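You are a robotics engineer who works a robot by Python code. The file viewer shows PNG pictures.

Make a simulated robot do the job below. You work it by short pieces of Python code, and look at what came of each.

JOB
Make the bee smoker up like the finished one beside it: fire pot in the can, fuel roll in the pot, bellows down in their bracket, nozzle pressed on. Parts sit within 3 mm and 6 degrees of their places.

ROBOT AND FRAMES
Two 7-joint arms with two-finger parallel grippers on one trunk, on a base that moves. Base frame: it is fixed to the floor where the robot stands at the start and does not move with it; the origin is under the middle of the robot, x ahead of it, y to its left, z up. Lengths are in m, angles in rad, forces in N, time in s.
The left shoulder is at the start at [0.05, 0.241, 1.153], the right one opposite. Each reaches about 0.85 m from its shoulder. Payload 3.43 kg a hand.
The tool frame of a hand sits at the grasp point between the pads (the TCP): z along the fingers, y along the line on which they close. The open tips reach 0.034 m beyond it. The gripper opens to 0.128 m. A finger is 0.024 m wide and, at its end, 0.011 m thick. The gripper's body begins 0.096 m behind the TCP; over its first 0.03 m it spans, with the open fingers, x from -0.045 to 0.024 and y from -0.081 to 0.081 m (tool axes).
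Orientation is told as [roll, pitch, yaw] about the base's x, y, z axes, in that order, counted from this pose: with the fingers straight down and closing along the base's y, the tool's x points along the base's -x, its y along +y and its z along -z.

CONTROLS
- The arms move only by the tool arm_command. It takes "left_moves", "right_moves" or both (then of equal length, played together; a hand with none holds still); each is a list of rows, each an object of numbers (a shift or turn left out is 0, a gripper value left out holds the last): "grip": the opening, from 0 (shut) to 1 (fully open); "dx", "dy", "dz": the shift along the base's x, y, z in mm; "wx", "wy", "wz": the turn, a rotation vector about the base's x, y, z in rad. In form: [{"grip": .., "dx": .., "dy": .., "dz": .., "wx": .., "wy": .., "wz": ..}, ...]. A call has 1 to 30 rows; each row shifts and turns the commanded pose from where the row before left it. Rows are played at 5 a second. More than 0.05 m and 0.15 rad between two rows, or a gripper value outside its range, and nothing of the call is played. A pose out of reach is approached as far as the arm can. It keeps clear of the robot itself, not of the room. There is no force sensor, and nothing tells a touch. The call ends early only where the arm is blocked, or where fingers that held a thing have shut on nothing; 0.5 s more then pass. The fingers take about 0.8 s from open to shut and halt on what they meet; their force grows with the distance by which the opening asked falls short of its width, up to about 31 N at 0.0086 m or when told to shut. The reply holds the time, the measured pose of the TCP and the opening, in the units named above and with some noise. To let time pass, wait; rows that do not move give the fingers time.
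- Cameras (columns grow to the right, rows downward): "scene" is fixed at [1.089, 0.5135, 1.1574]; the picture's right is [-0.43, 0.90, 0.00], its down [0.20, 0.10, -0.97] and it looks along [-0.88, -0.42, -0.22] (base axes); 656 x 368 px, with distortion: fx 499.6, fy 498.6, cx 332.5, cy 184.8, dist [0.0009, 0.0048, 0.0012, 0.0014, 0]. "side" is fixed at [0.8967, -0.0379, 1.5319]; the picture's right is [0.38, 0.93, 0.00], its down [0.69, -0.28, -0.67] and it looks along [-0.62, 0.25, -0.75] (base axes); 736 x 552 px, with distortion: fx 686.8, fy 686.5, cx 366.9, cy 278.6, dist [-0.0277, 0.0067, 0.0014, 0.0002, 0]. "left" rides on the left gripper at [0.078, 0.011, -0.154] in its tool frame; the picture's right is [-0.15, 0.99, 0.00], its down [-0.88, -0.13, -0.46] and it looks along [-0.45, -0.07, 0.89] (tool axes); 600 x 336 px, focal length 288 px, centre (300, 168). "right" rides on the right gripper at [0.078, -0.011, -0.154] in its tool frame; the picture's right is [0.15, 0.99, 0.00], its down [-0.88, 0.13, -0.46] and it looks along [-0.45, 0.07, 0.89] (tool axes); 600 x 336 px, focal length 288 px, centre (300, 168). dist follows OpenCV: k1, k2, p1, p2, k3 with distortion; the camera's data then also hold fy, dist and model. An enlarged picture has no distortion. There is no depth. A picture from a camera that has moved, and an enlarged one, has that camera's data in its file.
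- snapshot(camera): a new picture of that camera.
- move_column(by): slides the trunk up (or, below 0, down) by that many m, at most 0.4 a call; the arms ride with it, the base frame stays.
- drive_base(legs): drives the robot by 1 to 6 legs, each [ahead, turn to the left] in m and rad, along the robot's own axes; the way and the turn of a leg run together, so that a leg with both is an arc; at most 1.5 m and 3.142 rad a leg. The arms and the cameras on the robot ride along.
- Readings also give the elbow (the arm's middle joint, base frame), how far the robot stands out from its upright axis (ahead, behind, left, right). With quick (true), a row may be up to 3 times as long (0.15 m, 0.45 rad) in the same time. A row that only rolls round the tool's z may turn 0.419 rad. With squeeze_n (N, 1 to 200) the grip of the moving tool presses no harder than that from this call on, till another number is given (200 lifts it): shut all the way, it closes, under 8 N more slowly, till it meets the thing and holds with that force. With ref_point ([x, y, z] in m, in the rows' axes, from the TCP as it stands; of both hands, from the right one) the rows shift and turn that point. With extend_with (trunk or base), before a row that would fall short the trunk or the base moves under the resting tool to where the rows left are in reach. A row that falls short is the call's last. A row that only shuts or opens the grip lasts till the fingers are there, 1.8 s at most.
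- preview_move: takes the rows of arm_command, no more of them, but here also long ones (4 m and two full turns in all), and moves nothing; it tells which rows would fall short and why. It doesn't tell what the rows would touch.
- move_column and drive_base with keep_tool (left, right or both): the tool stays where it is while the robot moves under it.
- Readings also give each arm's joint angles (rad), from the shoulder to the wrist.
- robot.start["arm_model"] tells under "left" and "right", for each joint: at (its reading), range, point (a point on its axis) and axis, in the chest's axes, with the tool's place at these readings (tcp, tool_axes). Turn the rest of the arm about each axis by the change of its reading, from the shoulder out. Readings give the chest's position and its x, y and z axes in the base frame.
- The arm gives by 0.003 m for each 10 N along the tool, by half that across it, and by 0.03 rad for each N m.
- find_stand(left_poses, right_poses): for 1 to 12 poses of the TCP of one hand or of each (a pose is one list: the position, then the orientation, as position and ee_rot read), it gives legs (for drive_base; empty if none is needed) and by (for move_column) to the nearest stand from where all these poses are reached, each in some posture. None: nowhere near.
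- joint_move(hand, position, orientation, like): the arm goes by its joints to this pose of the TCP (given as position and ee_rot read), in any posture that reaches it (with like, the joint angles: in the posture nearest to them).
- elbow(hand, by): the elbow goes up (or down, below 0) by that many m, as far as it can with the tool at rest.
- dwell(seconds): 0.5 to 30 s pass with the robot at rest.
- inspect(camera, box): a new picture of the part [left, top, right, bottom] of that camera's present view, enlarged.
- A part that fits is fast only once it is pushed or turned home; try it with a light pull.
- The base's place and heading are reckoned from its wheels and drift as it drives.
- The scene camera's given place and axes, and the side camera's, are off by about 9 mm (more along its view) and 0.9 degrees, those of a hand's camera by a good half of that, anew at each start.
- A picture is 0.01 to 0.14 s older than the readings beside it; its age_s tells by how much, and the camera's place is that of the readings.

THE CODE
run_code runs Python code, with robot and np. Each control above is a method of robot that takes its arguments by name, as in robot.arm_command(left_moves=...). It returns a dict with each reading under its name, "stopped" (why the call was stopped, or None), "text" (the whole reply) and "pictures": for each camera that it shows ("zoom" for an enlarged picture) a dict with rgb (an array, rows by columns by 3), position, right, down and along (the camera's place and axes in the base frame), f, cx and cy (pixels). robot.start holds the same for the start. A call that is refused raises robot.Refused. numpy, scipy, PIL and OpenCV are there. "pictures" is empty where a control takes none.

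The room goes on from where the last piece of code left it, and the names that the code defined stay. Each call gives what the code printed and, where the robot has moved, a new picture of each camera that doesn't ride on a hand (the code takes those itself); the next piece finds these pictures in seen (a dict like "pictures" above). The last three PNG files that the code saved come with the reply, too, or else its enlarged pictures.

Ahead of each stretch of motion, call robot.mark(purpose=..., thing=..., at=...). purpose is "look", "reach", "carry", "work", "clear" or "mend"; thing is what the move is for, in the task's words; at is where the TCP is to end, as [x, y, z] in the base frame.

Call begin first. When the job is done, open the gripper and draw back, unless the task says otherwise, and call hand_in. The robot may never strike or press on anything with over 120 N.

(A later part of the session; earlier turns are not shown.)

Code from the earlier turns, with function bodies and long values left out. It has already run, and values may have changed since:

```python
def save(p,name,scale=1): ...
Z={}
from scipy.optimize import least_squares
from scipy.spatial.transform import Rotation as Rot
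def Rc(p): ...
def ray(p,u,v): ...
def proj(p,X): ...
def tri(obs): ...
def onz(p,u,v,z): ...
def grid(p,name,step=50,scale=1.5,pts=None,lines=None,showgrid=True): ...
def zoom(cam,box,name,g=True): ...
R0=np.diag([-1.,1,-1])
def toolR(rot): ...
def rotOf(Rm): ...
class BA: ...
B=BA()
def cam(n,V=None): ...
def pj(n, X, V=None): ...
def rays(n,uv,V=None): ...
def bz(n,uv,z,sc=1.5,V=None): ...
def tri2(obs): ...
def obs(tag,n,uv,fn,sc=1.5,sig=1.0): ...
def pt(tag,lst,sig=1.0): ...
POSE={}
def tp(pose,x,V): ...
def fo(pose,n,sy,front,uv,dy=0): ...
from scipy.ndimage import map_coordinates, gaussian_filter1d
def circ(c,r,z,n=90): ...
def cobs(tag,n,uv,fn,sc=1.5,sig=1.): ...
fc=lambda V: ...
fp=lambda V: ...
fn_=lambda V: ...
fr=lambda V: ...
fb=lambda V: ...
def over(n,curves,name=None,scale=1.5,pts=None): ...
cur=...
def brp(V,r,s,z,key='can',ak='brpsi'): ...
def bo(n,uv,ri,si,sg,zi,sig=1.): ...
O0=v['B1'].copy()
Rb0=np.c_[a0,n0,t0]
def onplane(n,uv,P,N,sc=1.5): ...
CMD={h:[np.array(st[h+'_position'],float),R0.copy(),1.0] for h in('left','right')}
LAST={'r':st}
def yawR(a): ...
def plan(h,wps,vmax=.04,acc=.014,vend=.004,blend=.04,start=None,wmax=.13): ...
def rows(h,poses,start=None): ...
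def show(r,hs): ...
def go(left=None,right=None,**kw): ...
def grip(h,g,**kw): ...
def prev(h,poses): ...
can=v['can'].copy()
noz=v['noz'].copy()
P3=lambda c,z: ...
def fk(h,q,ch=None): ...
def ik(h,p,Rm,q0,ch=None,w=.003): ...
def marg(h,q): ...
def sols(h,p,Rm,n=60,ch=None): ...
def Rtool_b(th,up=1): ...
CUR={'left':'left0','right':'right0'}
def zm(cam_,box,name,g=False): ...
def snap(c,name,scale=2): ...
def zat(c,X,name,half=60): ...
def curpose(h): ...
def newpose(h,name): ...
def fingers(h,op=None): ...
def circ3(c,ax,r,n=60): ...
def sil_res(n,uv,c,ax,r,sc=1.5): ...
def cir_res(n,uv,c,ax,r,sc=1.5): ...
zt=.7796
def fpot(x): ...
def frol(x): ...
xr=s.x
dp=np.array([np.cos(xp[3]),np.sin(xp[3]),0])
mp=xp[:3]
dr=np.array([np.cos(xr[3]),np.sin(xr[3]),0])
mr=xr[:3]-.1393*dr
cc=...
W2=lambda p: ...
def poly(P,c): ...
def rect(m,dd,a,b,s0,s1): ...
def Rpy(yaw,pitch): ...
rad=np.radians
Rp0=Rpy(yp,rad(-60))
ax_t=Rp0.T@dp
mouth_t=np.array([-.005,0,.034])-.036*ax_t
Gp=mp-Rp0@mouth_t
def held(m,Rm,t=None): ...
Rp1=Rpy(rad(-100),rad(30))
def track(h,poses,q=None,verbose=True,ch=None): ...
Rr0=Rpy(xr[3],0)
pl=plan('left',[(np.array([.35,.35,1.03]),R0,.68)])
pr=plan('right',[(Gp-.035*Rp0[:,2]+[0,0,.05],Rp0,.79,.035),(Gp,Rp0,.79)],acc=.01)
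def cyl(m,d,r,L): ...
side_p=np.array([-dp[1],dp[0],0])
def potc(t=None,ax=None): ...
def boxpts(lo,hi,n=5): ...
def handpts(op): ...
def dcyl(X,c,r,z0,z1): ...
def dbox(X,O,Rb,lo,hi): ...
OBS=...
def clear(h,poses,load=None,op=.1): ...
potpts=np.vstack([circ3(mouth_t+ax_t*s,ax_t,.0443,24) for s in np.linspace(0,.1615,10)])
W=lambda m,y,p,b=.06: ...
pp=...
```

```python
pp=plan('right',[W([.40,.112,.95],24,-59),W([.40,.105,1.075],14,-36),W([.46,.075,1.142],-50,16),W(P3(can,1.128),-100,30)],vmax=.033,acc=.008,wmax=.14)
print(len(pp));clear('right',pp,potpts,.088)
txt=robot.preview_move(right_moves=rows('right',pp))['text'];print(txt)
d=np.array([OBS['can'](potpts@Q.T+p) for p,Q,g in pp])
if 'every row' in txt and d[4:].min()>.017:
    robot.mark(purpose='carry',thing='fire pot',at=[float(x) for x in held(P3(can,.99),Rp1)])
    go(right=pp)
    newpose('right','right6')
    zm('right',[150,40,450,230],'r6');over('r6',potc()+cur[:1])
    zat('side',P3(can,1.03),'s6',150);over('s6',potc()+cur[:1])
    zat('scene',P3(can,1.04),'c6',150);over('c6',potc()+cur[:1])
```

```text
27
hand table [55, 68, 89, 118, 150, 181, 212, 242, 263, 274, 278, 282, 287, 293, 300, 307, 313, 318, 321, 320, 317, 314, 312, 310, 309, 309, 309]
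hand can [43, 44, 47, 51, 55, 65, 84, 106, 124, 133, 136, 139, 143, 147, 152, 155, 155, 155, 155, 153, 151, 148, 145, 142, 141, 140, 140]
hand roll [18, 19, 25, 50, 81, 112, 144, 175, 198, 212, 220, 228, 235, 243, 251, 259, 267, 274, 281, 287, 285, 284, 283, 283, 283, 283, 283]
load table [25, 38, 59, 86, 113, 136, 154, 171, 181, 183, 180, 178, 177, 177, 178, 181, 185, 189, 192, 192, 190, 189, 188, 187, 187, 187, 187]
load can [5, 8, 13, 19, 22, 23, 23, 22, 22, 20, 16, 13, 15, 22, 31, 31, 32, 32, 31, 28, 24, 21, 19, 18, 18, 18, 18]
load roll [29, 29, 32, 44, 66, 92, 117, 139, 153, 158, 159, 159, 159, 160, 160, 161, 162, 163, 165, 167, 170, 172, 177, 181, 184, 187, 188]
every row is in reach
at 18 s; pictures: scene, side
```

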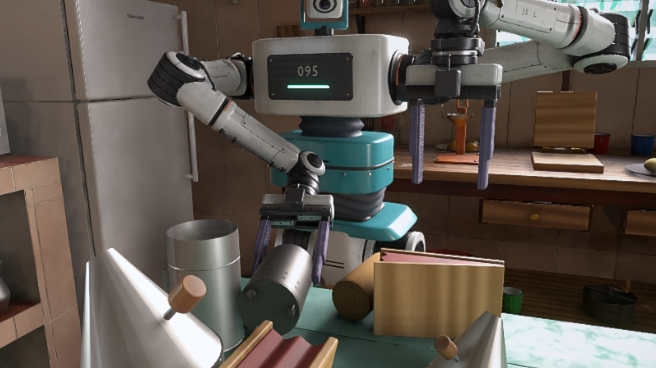

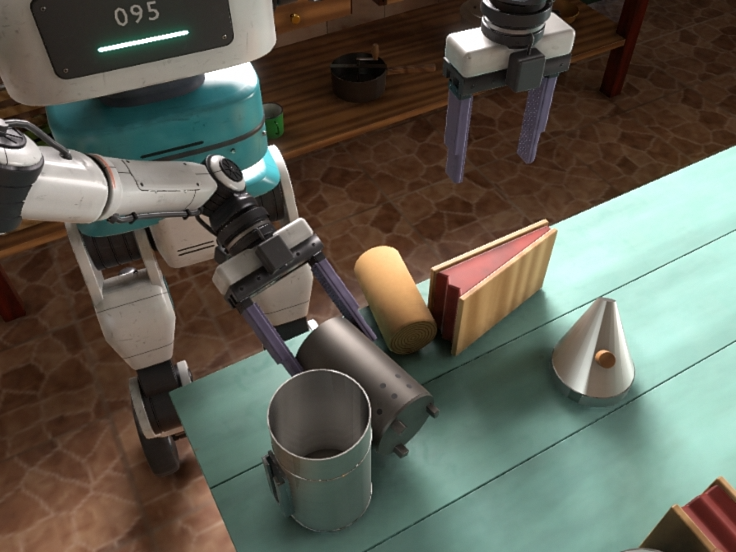

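```python
pp=plan('right',[W([.40,.112,.95],24,-59),W([.395,.108,1.09],15,-36),W([.46,.075,1.143],-50,16),W(P3(can,1.128),-100,30)],vmax=.033,acc=.008,wmax=.14)
d=np.array([OBS['can'](potpts@Q.T+p) for p,Q,g in pp]);print(len(pp),(d*1000).round())
txt=robot.preview_move(right_moves=rows('right',pp))['text'];print(txt)
if 'every row' in txt and d[4:].min()>.017:
    robot.mark(purpose='carry',thing='fire pot',at=[float(x) for x in held(P3(can,.99),Rp1)])
    go(right=pp)
    newpose('right','right6')
    zm('right',[150,40,450,230],'r6');over('r6',potc()+cur[:1])
    zat('side',P3(can,1.03),'s6',150);over('s6',potc()+cur[:1])
    zat('scene',P3(can,1.04),'c6',150);over('c6',potc()+cur[:1])
```

```text
28 [ 5.  8. 13. 19. 23. 25. 28. 32. 36. 36. 32. 26. 24. 25. 30. 37. 36. 35. 34. 31. 28. 25. 22. 20. 19. 18. 18. 18.]
every row is in reach
right [0.56, 0.0364, 1.125] [-0.001, 0.526, -1.745] open 0.0883 err [-0.6 -0.6  1.1] [0.0025 0.0004 0.0008] q [1.834, 0.22, -1.414, 1.073, -1.192, 1.415, -0.485] elbow [0.3473, -0.2894, 1.2362]
t 23.6 stopped None chest [0.0005, -0.0005, 1.1537] [0.0026, 0.0002, 0.0]
right6 [0.5599 0.0368 1.1249] [-0.0015  0.5266 -1.745 ] vs cmd [-0.7 -0.2  1. ] [0.0032 0.0007 0.0011]
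at 24 s; pictures: scene, side, r6_o.png, s6_o.png, c6_o.png
```

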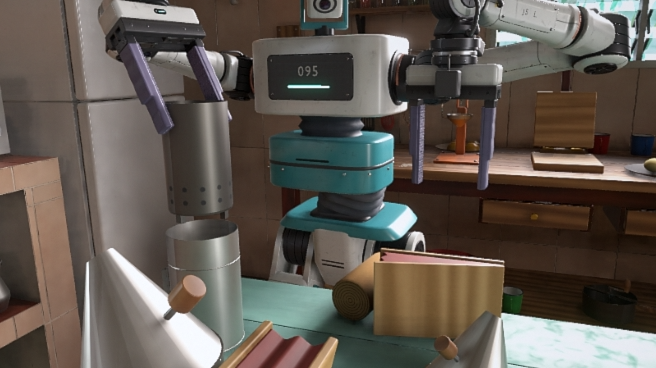

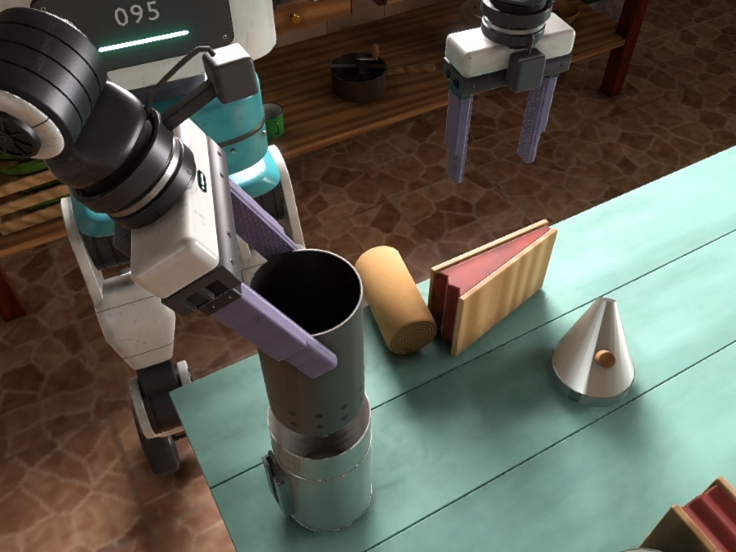

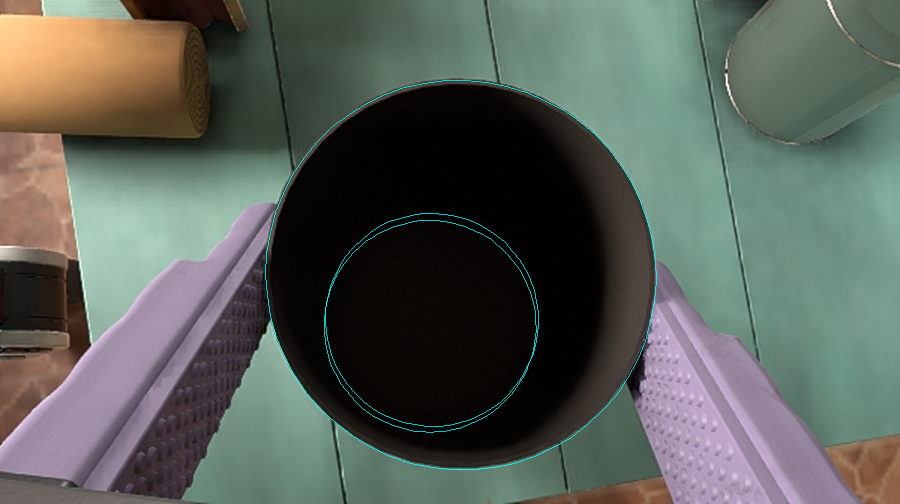

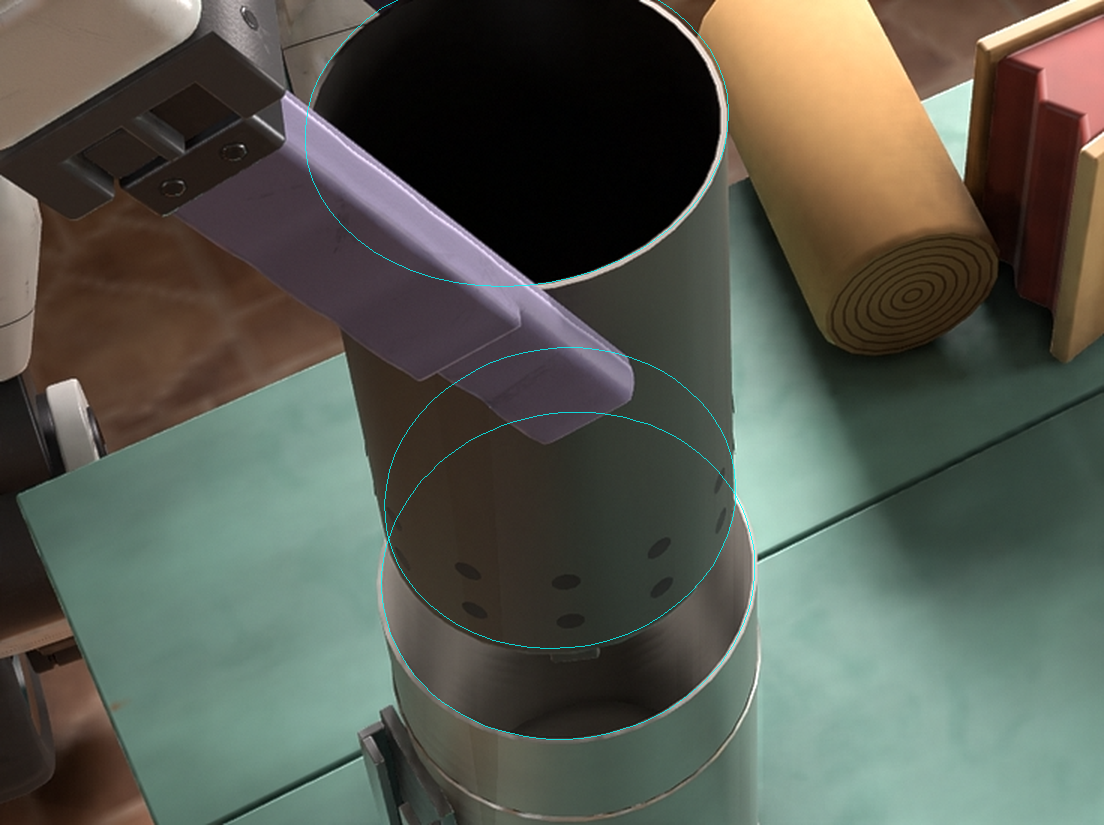

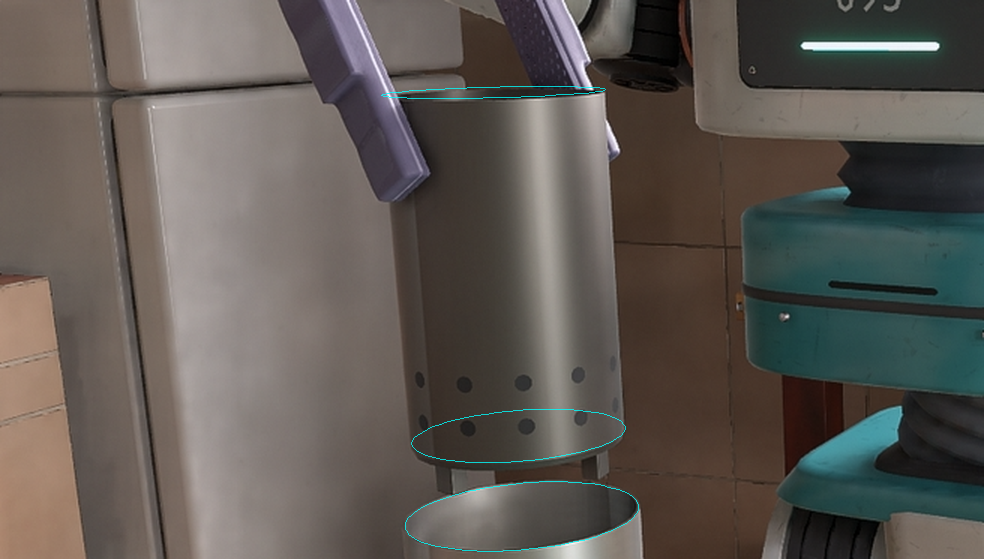

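```python
def sil_lines(n,c,ax,r,s0,s1,k=14):
    o=cam(n)[0];w=o-c;w=w-ax*(w@ax);D=np.linalg.norm(w);w/=D;u=np.cross(ax,w);ca=r/D;sa=np.sqrt(1-ca*ca)
    return [c+r*(ca*w+sg*sa*u)+np.outer(np.linspace(s0,s1,k),ax) for sg in(-1,1)]
def snapedge(n,C,win=5,thr=3,ridge=False):
    im=Z[n]['rgb'].astype(float);H,Wd=im.shape[:2];u=pj(n,C);T=np.gradient(u,axis=0);T/=np.linalg.norm(T,axis=1)[:,None];N=np.c_[-T[:,1],T[:,0]]
    s=np.arange(-win-3,win+3.01,.25);out=[];ok=[]
    for p,t,nn in zip(u,T,N):
        P=p[None,None]+s[:,None,None]*nn+np.arange(-2,3)[None,:,None]*t-.5
        pr=np.stack([map_coordinates(im[...,c],[P[...,1],P[...,0]],order=1,mode='nearest').mean(1) for c in range(3)],1)
        g=-gaussian_filter1d(pr.mean(1),4*ridge,order=2)*16*ridge**2 if ridge else np.linalg.norm(gaussian_filter1d(pr,3,axis=0,order=1),axis=1)*4
        g[np.abs(s)>win]=0;i=g.argmax();out.append(p+s[i]*nn);ok.append(g[i]>thr and abs(s[i])<win-.2 and 3<p[0]<Wd-3 and 3<p[1]<H-3)
    return np.array(out),N,np.array(ok)
def edgefit(model,x0,sig0,wins=(6,3,2),thr=3):
    x=np.array(x0,float);x0=x.copy()
    for win in wins:
        E=[snapedge(m[0],m[1],win,thr,*m[2:]) for m in model(x)]
        f=lambda x:np.concatenate([((pj(m[0],m[1])-e[0])*e[1]).sum(1)[e[2]] for m,e in zip(model(x),E)]+[(x-x0)/sig0])
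        s=least_squares(f,x,loss='cauchy',f_scale=max(.7,win/4),x_scale=sig0);x=s.x
    sd=np.sqrt(np.diag(np.linalg.inv(s.jac.T@s.jac)))
    print('edges',len(s.fun),'median res',np.median(np.abs(s.fun)).round(2),'x',(x*1000).round(1),'sd',(sd*1000).round(1))
    return x,[(m[0],m[1],e[0][e[2]]) for m,e in zip(model(x),E)]
def showfit(res,n,scale=1.5):
    grid(Z[n],n+'_f',scale=scale,showgrid=False,lines=[pj(n,c)-.5 for k,c,e in res if k==n],pts=np.vstack([e for k,c,e in res if k==n])-.5)
def cylmodel(views,z0,s0,s1):
    def m(x):
        c=np.array([x[0],x[1],z0]);ax=np.array([x[2],x[3],1.]);ax/=np.linalg.norm(ax)
        return [(n,l) for n in views for l in sil_lines(n,c,ax,x[4],s0,s1,20)]
    return m
x6,res=edgefit(cylmodel(['s6','c6'],.982,.02,.135),[can[0],can[1],0,0,.0443],np.array([.005,.005,.03,.03,.001]))
showfit(res,'s6');showfit(res,'c6')
def canmodel(views):
    return lambda x:[(n,circ(x,x[3],x[2],60),w) for n,w in views]
xc,res=edgefit(cylmodel(['s_can','c_can','r_can','l_can','l1z','r5'],.9,-.1,.04),[can[0],can[1],0,0,.0498],np.array([.005,.005,.0001,.0001,.001]),wins=(3,2))
```

```text
edges 73 median res 0.05 x [562.   49.    0.4  -2.7  44.4] sd [0.4 0.2 4.8 2.7 0.1]
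edges 171 median res 0.35 x [562.7  49.3   0.   -0.   49.8] sd [0.1 0.1 0.1 0.1 0.1]
at 24 s; pictures: s6_f.png, c6_f.png
```

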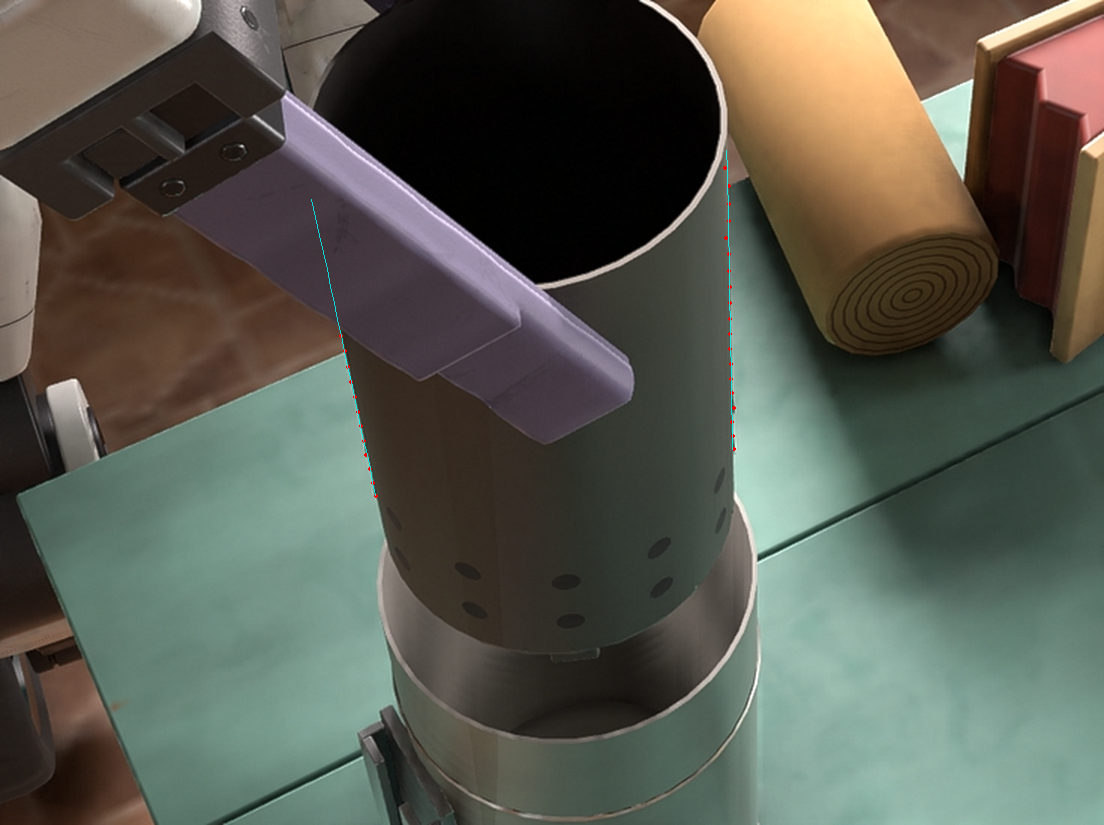

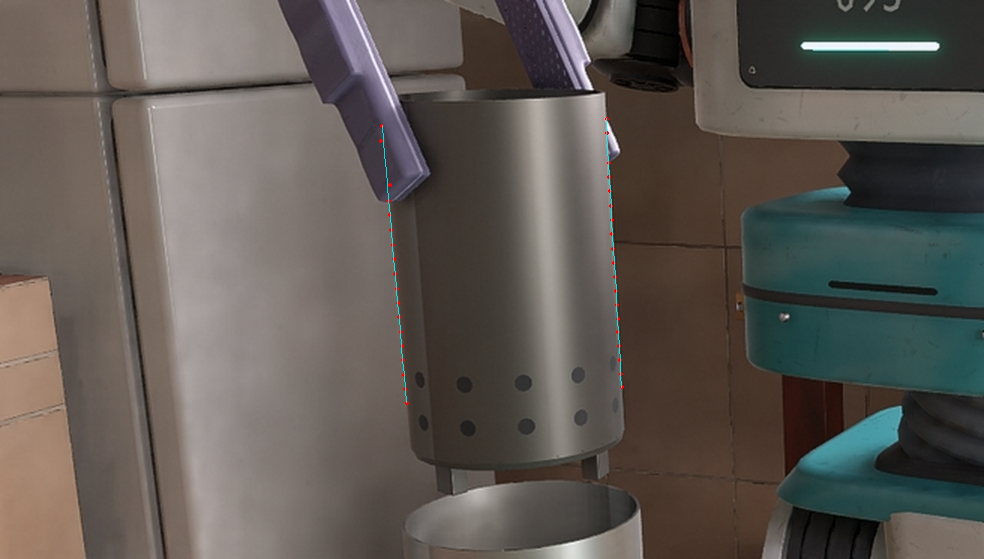

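```python
t=CMD['right'][0]+[.0007,.0004,0];t[2]=.9865
go(right=plan('right',[(t,None,None)],vmax=.022,acc=.007,vend=.003))
newpose('right','right7')
zat('side',P3(can,.96),'s7',100);zat('scene',P3(can,.97),'c7',70);zm('right',[150,40,450,230],'r7')
def potm(x):
    return [(n,l) for n in('s7','c7') for l in sil_lines(n,x[:3],np.array([0,0,1.]),.0444,-.03,-.002,10)]+[('s7',circ(x,.0436,x[2],60),2)]
x7,res=edgefit(potm,[can[0],can[1],.989],np.array([.005,.005,.005]))
showfit(res,'s7');showfit(res,'c7')
```

```text
right [0.5611, 0.0386, 0.9886] [-0.002, 0.525, -1.741] open 0.0883 err [-0.2  1.2  2.1] [0.0017 0.0015 0.0053] q [1.611, 0.295, -1.504, 1.25, -1.325, 1.185, -0.478] elbow [0.3517, -0.3106, 1.1632]
t 26.1 stopped None chest [0.0004, -0.0006, 1.1537] [0.0026, 0.0002, 0.0]
right7 [0.5599 0.0374 0.9877] [-0.0006  0.5249 -1.7434] vs cmd [-1.4 -0.   1.2] [0.0014 0.0003 0.0022]
edges 59 median res 0.26 x [563.1  49.1 991.5] sd [0.1 0.1 0.3]
at 26 s; pictures: scene, side, s7_f.png, c7_f.png
```

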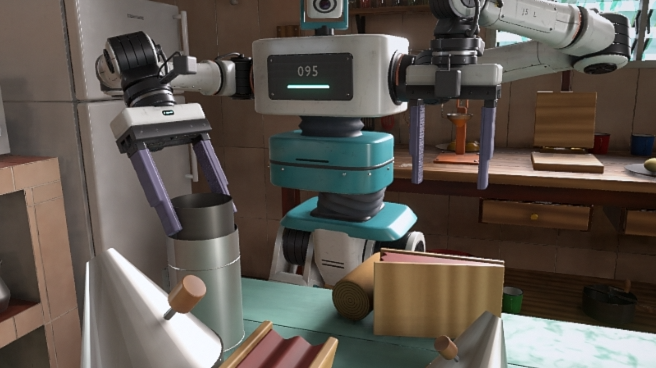

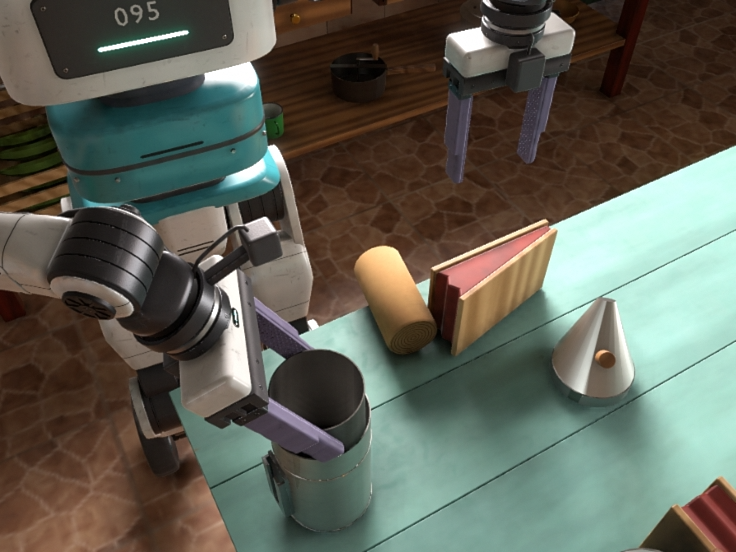

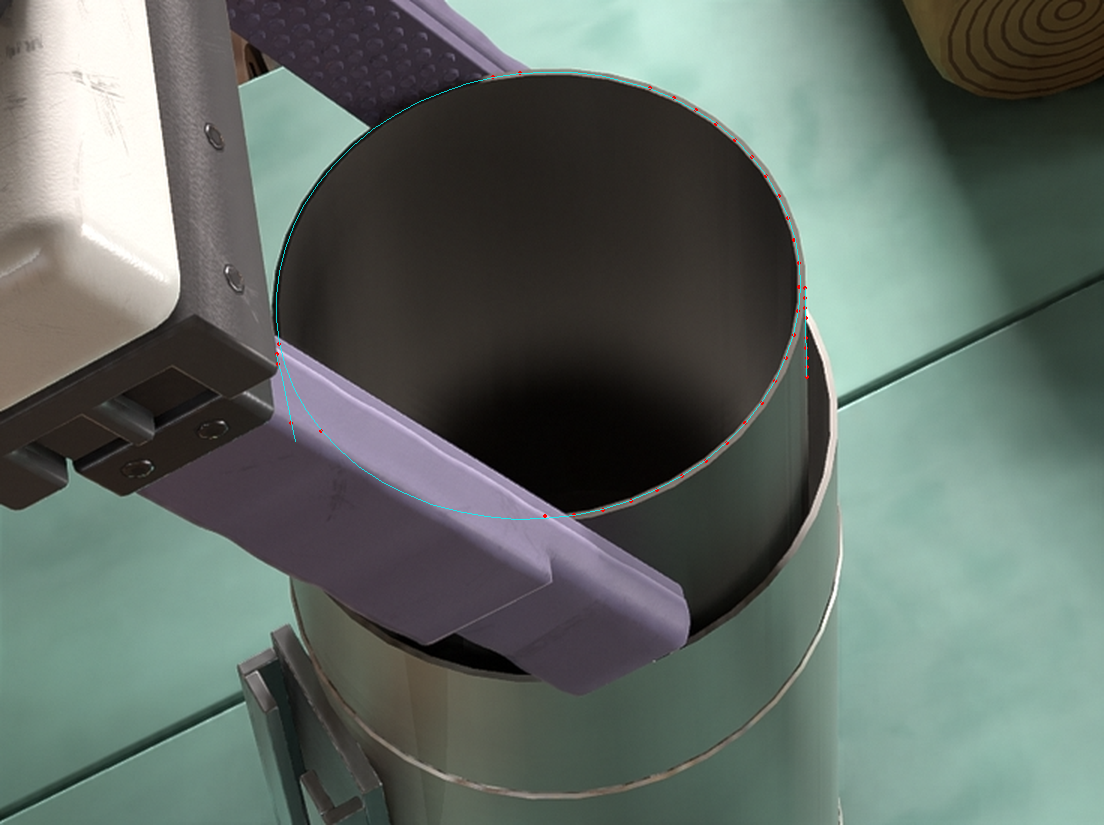

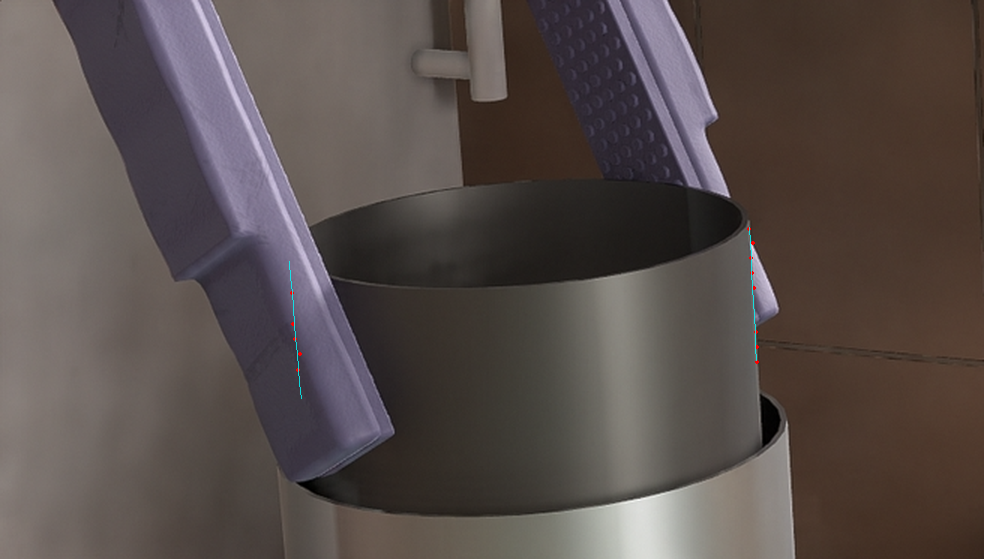

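```python
go(right=[CMD['right']]*2,squeeze_n=1)
zat('side',P3(can,.96),'s8',100);zat('scene',P3(can,.97),'c8',70);zm('right',[150,40,450,230],'r8')
for n in('s8','c8','r8'): over(n,[])
```

```text
right [0.5615, 0.0365, 0.9873] [-0.002, 0.523, -1.753] open 0.0888 err [ 0.2 -0.9  0.8] [-0.0003  0.0018 -0.0067] q [1.613, 0.298, -1.506, 1.258, -1.33, 1.182, -0.463] elbow [0.353, -0.316, 1.1686]
t 27.0 stopped None chest [0.0004, -0.0006, 1.1537] [0.0026, 0.0002, 0.0]
at 27 s; pictures: scene, side, s8_o.png, c8_o.png, r8_o.png
```

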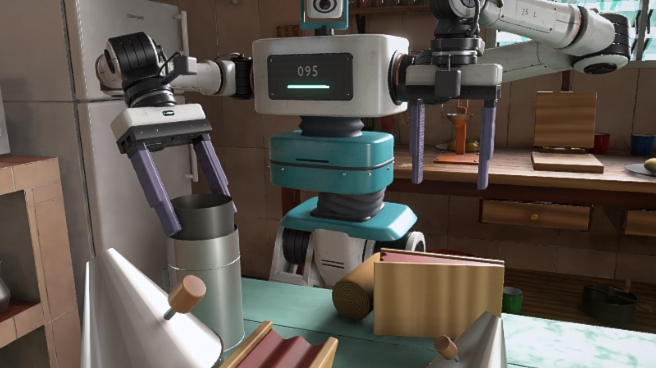

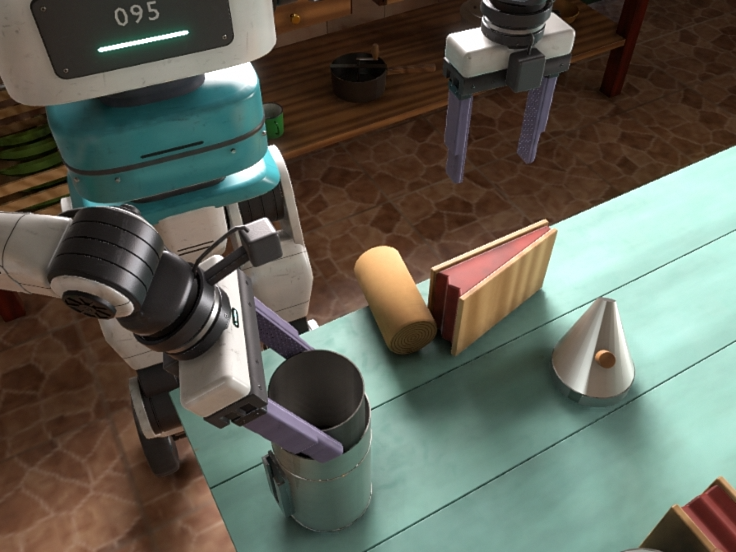

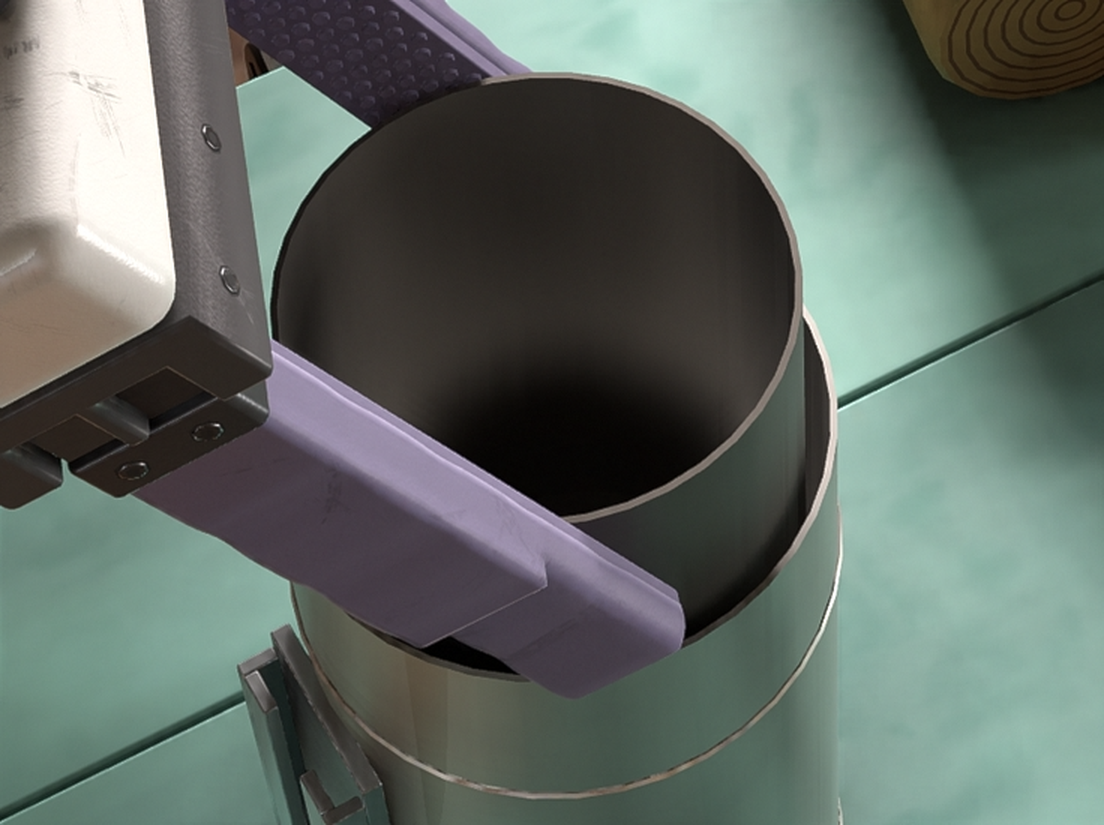

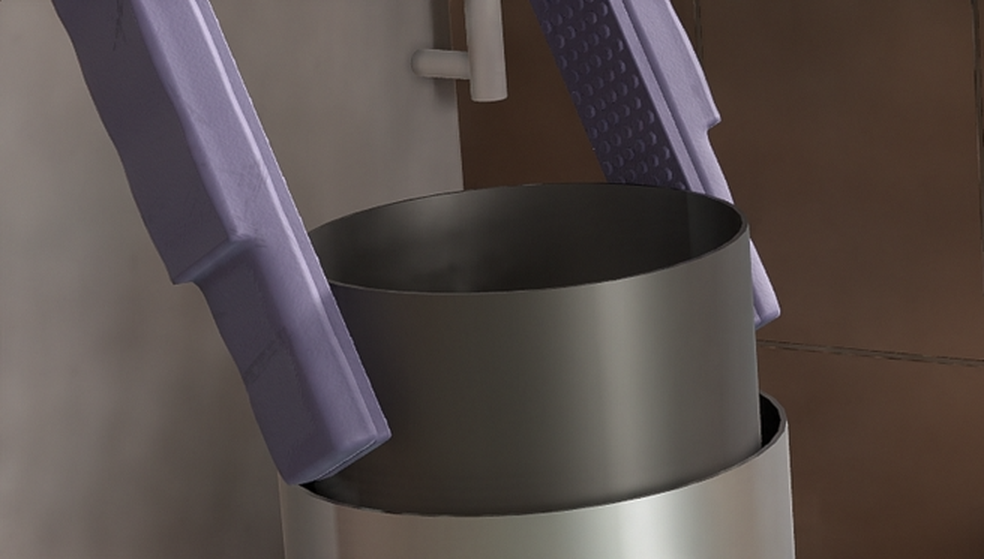

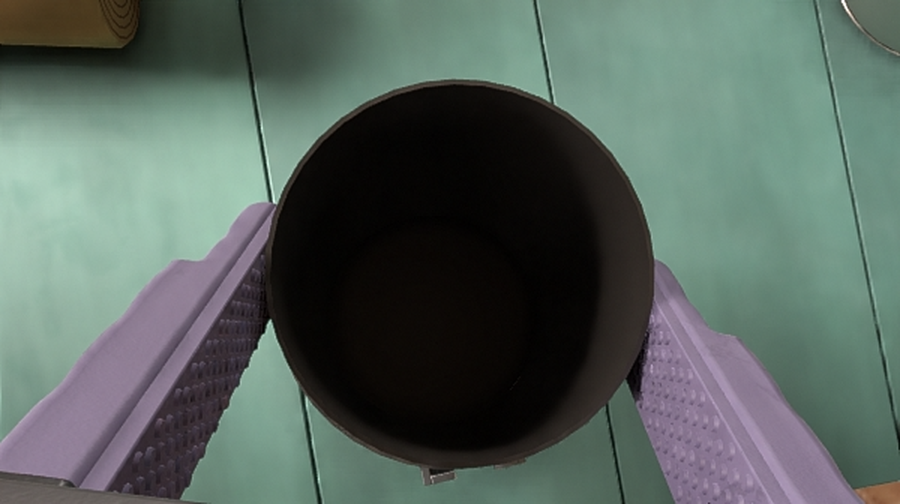

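```python
robot.mark(purpose='clear',thing='fire pot',at=[float(x) for x in CMD['right'][0]])
grip('right',.77)
newpose('right','right9')
zat('side',P3(can,.95),'s9',100);zat('scene',P3(can,.96),'c9',70);zm('right',[150,40,450,230],'r9')
for n in('s9','c9','r9'): over(n,[circ(can,.049,.9487),circ(can,.0436,.944)])
```

```text
right [0.5606, 0.0358, 0.989] [0.0, 0.525, -1.746] open 0.0988 err [-0.7 -1.6  2.5] [ 0.0014 -0.0002 -0.0007] q [1.613, 0.297, -1.504, 1.255, -1.328, 1.183, -0.471] elbow [0.353, -0.316, 1.1686]
t 27.7 stopped None chest [0.0003, -0.0006, 1.1537] [0.0026, 0.0002, 0.0]
right9 [0.5598 0.0368 0.9874] [-0.0002  0.526  -1.7468] vs cmd [-1.6 -0.6  0.9] [ 0.0024 -0.0002 -0.0013]
at 28 s; pictures: scene, side, s9_o.png, c9_o.png, r9_o.png
```

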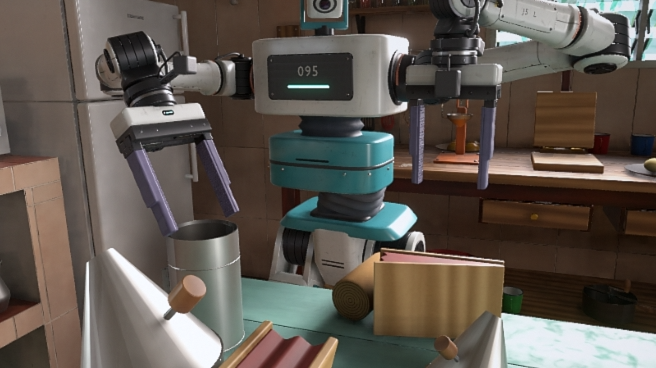

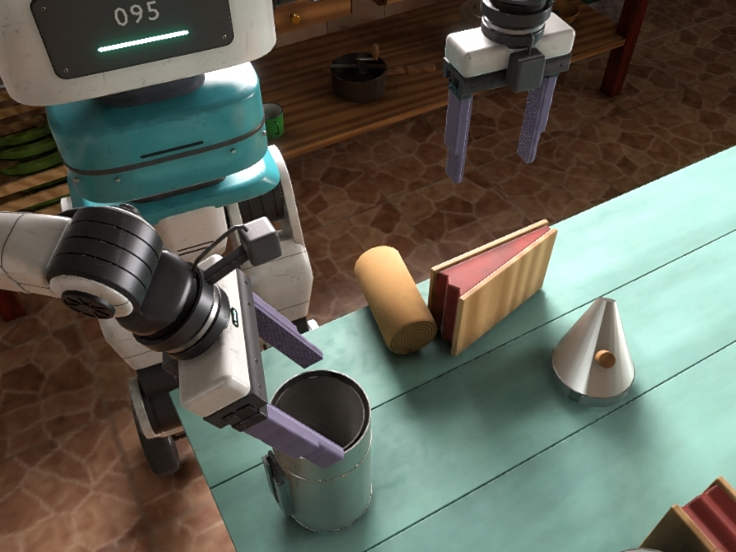

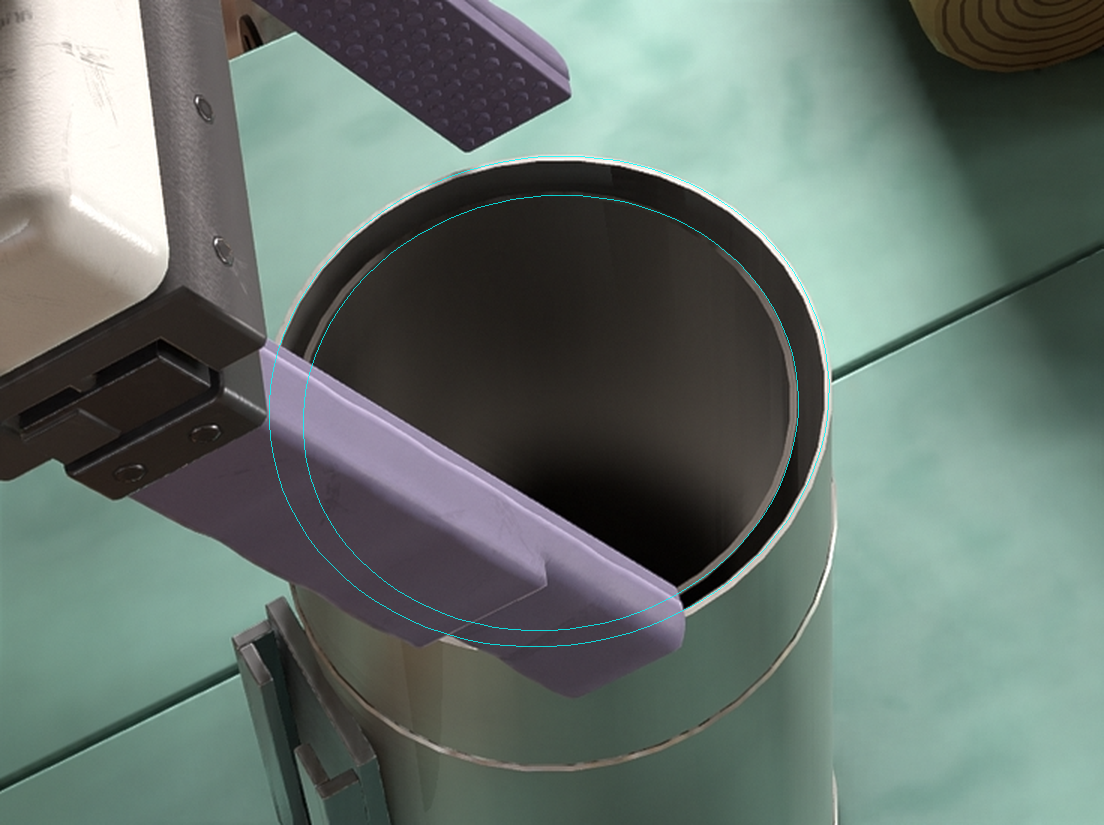

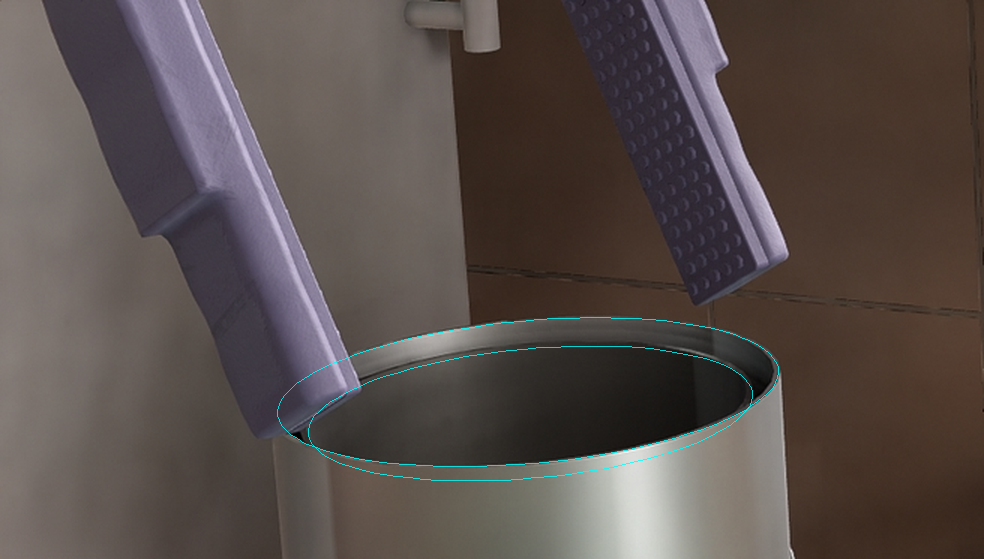

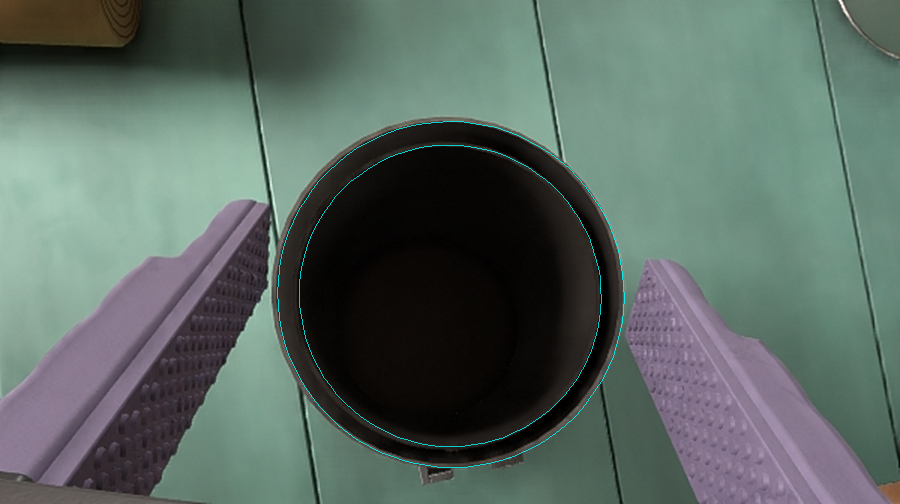

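```python
mr[2]=zt+.0351
Gr=mr+.0125*dr+[0,0,.005]; roll_t=Rr0.T@(mr-Gr); rax_t=Rr0.T@dr; print(Gr,roll_t,rax_t)
pl=plan('left',[(Gr+[0,0,.12],Rr0,.69,.045),(Gr,Rr0,.69)],acc=.009,vmax=.036)
pr=plan('right',[(CMD['right'][0]+[-.005,-.03,.045],Rpy(rad(-98),rad(34)),.77,.03),([.44,-.07,1.02],Rpy(rad(-88),rad(52)),.72)],acc=.009,vmax=.03)
print(len(pl),len(pr));clear('left',pl,op=.088);clear('right',pr,op=.098)
N=max(len(pl),len(pr));pad=lambda p:p+[p[-1]]*(N-len(p))
txt=robot.preview_move(left_moves=rows('left',pad(pl)),right_moves=rows('right',pad(pr)))['text'];print(txt)
if 'every row' in txt and min(OBS['roll'](handpts(.088)@Q.T+p) for p,Q,g in pl)>.006:
    robot.mark(purpose='mend',thing='fuel roll',at=[float(x) for x in Gr])
    go(left=pl,right=pr,squeeze_n=200)
    newpose('left','left10');newpose('right','right10')
    zm('left',[150,40,450,230],'l10');over('l10',cc[2:4])
    zat('side',mr+.05*dr,'s10',110);over('s10',fingers('left')+cc[2:4])
```

```text
[0.30078357 0.22507121 0.8197    ] [0.0125 0.     0.005 ] [-1. -0.  0.]
12 10
hand table [213, 205, 192, 175, 156, 134, 105, 71, 42, 22, 10, 7]
hand bel [98, 90, 78, 65, 56, 54, 57, 58, 58, 49, 41, 39]
hand roll [146, 136, 122, 105, 86, 65, 36, 9, 9, 9, 9, 9]
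hand can [7, 19, 37, 46, 46, 49, 57, 68, 75, 77]
every row is in reach
left [0.2987, 0.2236, 0.8184] [0.001, 0.0, -0.046] open 0.0869 err [-2.1 -1.5 -1.3] [ 0.001  -0.      0.0016] q [1.756, 0.997, -2.182, 2.368, 1.306, -1.185, 1.347] elbow [0.231, 0.4911, 1.1726]
right [0.4378, -0.0722, 1.02] [0.001, 0.908, -1.538] open 0.0926 err [-2.2 -2.2  0. ] [ 0.0004 -0.0006 -0.0029] q [1.384, 0.935, -1.283, 1.869, -1.019, 1.047, -0.813] elbow [0.2478, -0.4795, 1.1161]
t 30.6 stopped None chest [0.0006, 0.0001, 1.1497] [0.0026, 0.0002, 0.0]
left10 [0.2989 0.2227 0.8164] [ 0.0013 -0.0005 -0.0462] vs cmd [-1.9 -2.3 -3.3] [ 0.0013 -0.0005  0.0014]
right10 [ 0.4367 -0.0718  1.0182] [-0.0053  0.9074 -1.5437] vs cmd [-3.3 -1.8 -1.8] [-0.0002  0.0033 -0.0036]
at 31 s; pictures: scene, side, l10_o.png, s10_o.png
```

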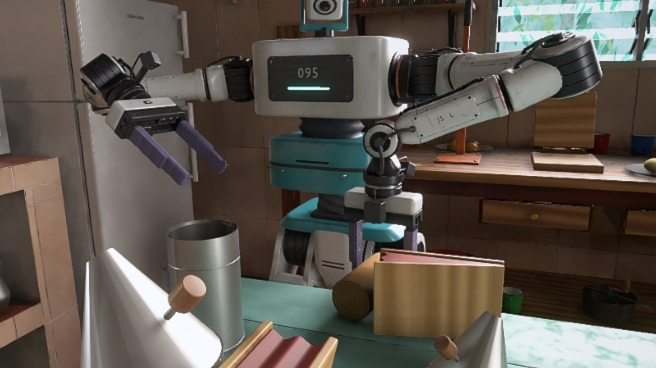

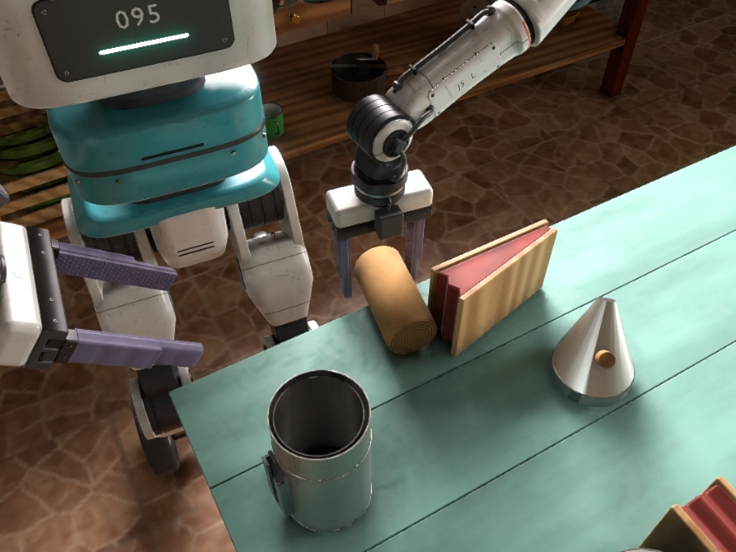

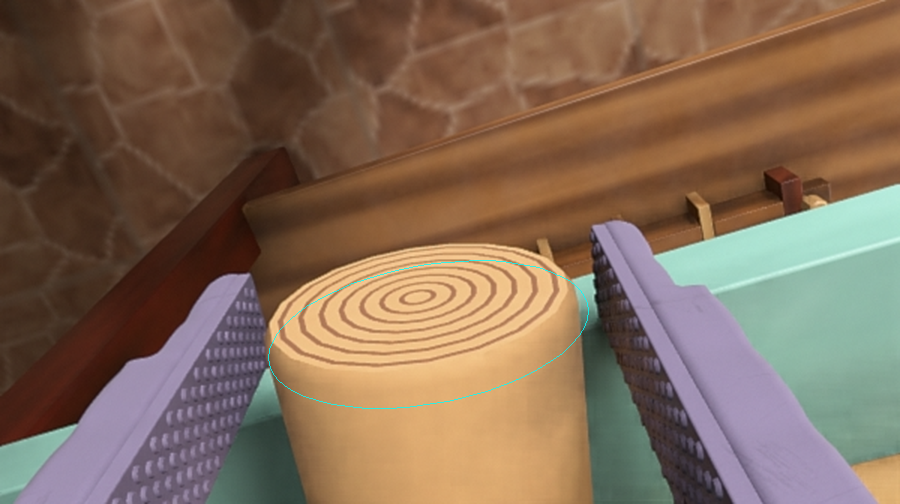

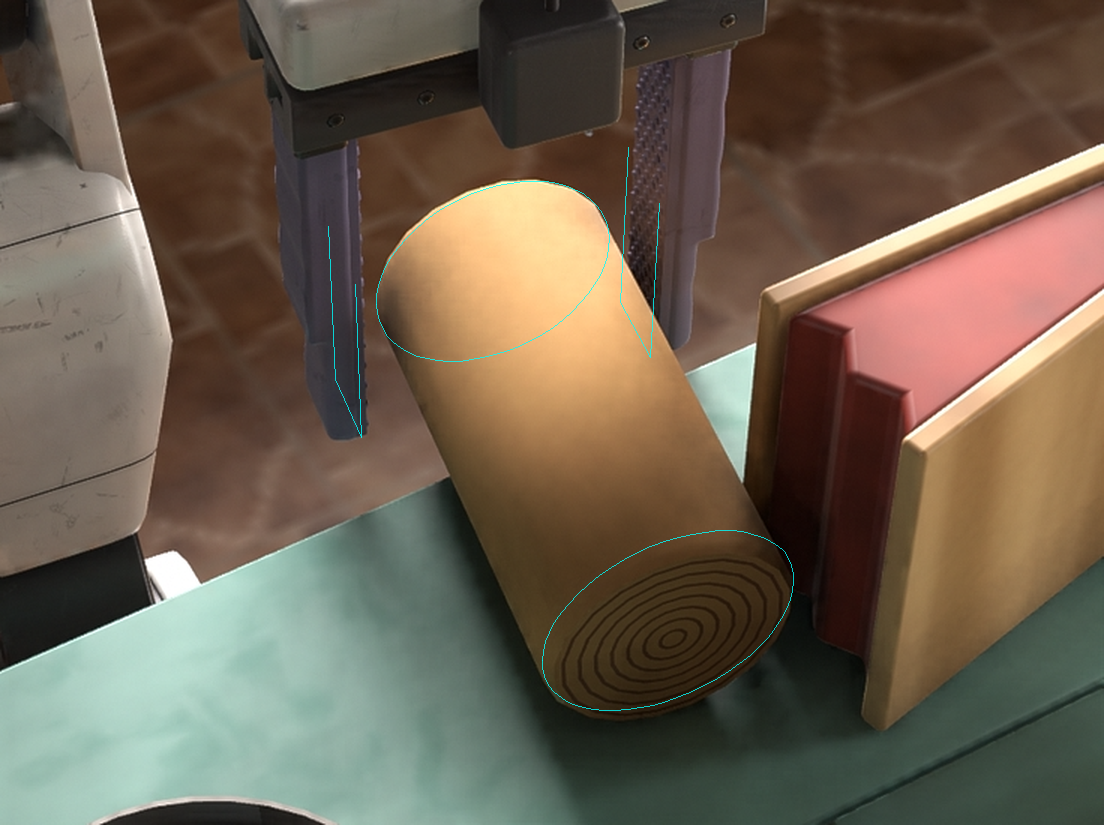

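```python
go(left=[[CMD['left'][0]+[.002,0,0],Rr0,.69],[CMD['left'][0]+[.002,0,0],Rr0,0.]])
zm('left',[150,40,450,230],'l11a')
if .066<LAST['r']['left_opening']<.073:
    go(left=plan('left',[(CMD['left'][0]+[.004,-.005,.016],Rr0,None)],acc=.006))
newpose('left','left11')
def rollc():
    P,Q=POSE[CUR['left']];return cyl(P+Q@(roll_t+.004*rax_t),Q@rax_t,.0351,.131)
zm('left',[150,40,450,230],'l11');over('l11',rollc());over('l11a',[])
zat('side',mr+.05*dr,'s11',110);over('s11',rollc())
```

```text
left [0.3019, 0.2247, 0.8184] [0.0, 0.0, -0.046] open 0.0683 err [-0.9 -0.4 -1.3] [0.     0.     0.0016] q [1.758, 0.993, -2.176, 2.36, 1.314, -1.183, 1.339] elbow [0.2309, 0.4921, 1.1721]
t 31.9 stopped None chest [0.0007, 0.0001, 1.1498] [0.0026, 0.0002, 0.0]
left [0.3055, 0.2188, 0.8353] [0.0, 0.0, -0.046] open 0.0683 err [-1.3 -1.3 -0.4] [0.     0.     0.0016] q [1.789, 0.984, -2.142, 2.361, 1.375, -1.213, 1.333] elbow [0.2375, 0.4893, 1.1795]
t 32.9 stopped None chest [0.0007, 0.0001, 1.1498] [0.0026, 0.0002, 0.0]
left11 [0.3069 0.2172 0.8337] [-0.003  -0.0003 -0.0443] vs cmd [ 0.1 -2.8 -2. ] [-0.003  -0.0002  0.0034]
at 33 s; pictures: scene, side, l11_o.png, l11a_o.png, s11_o.png
```

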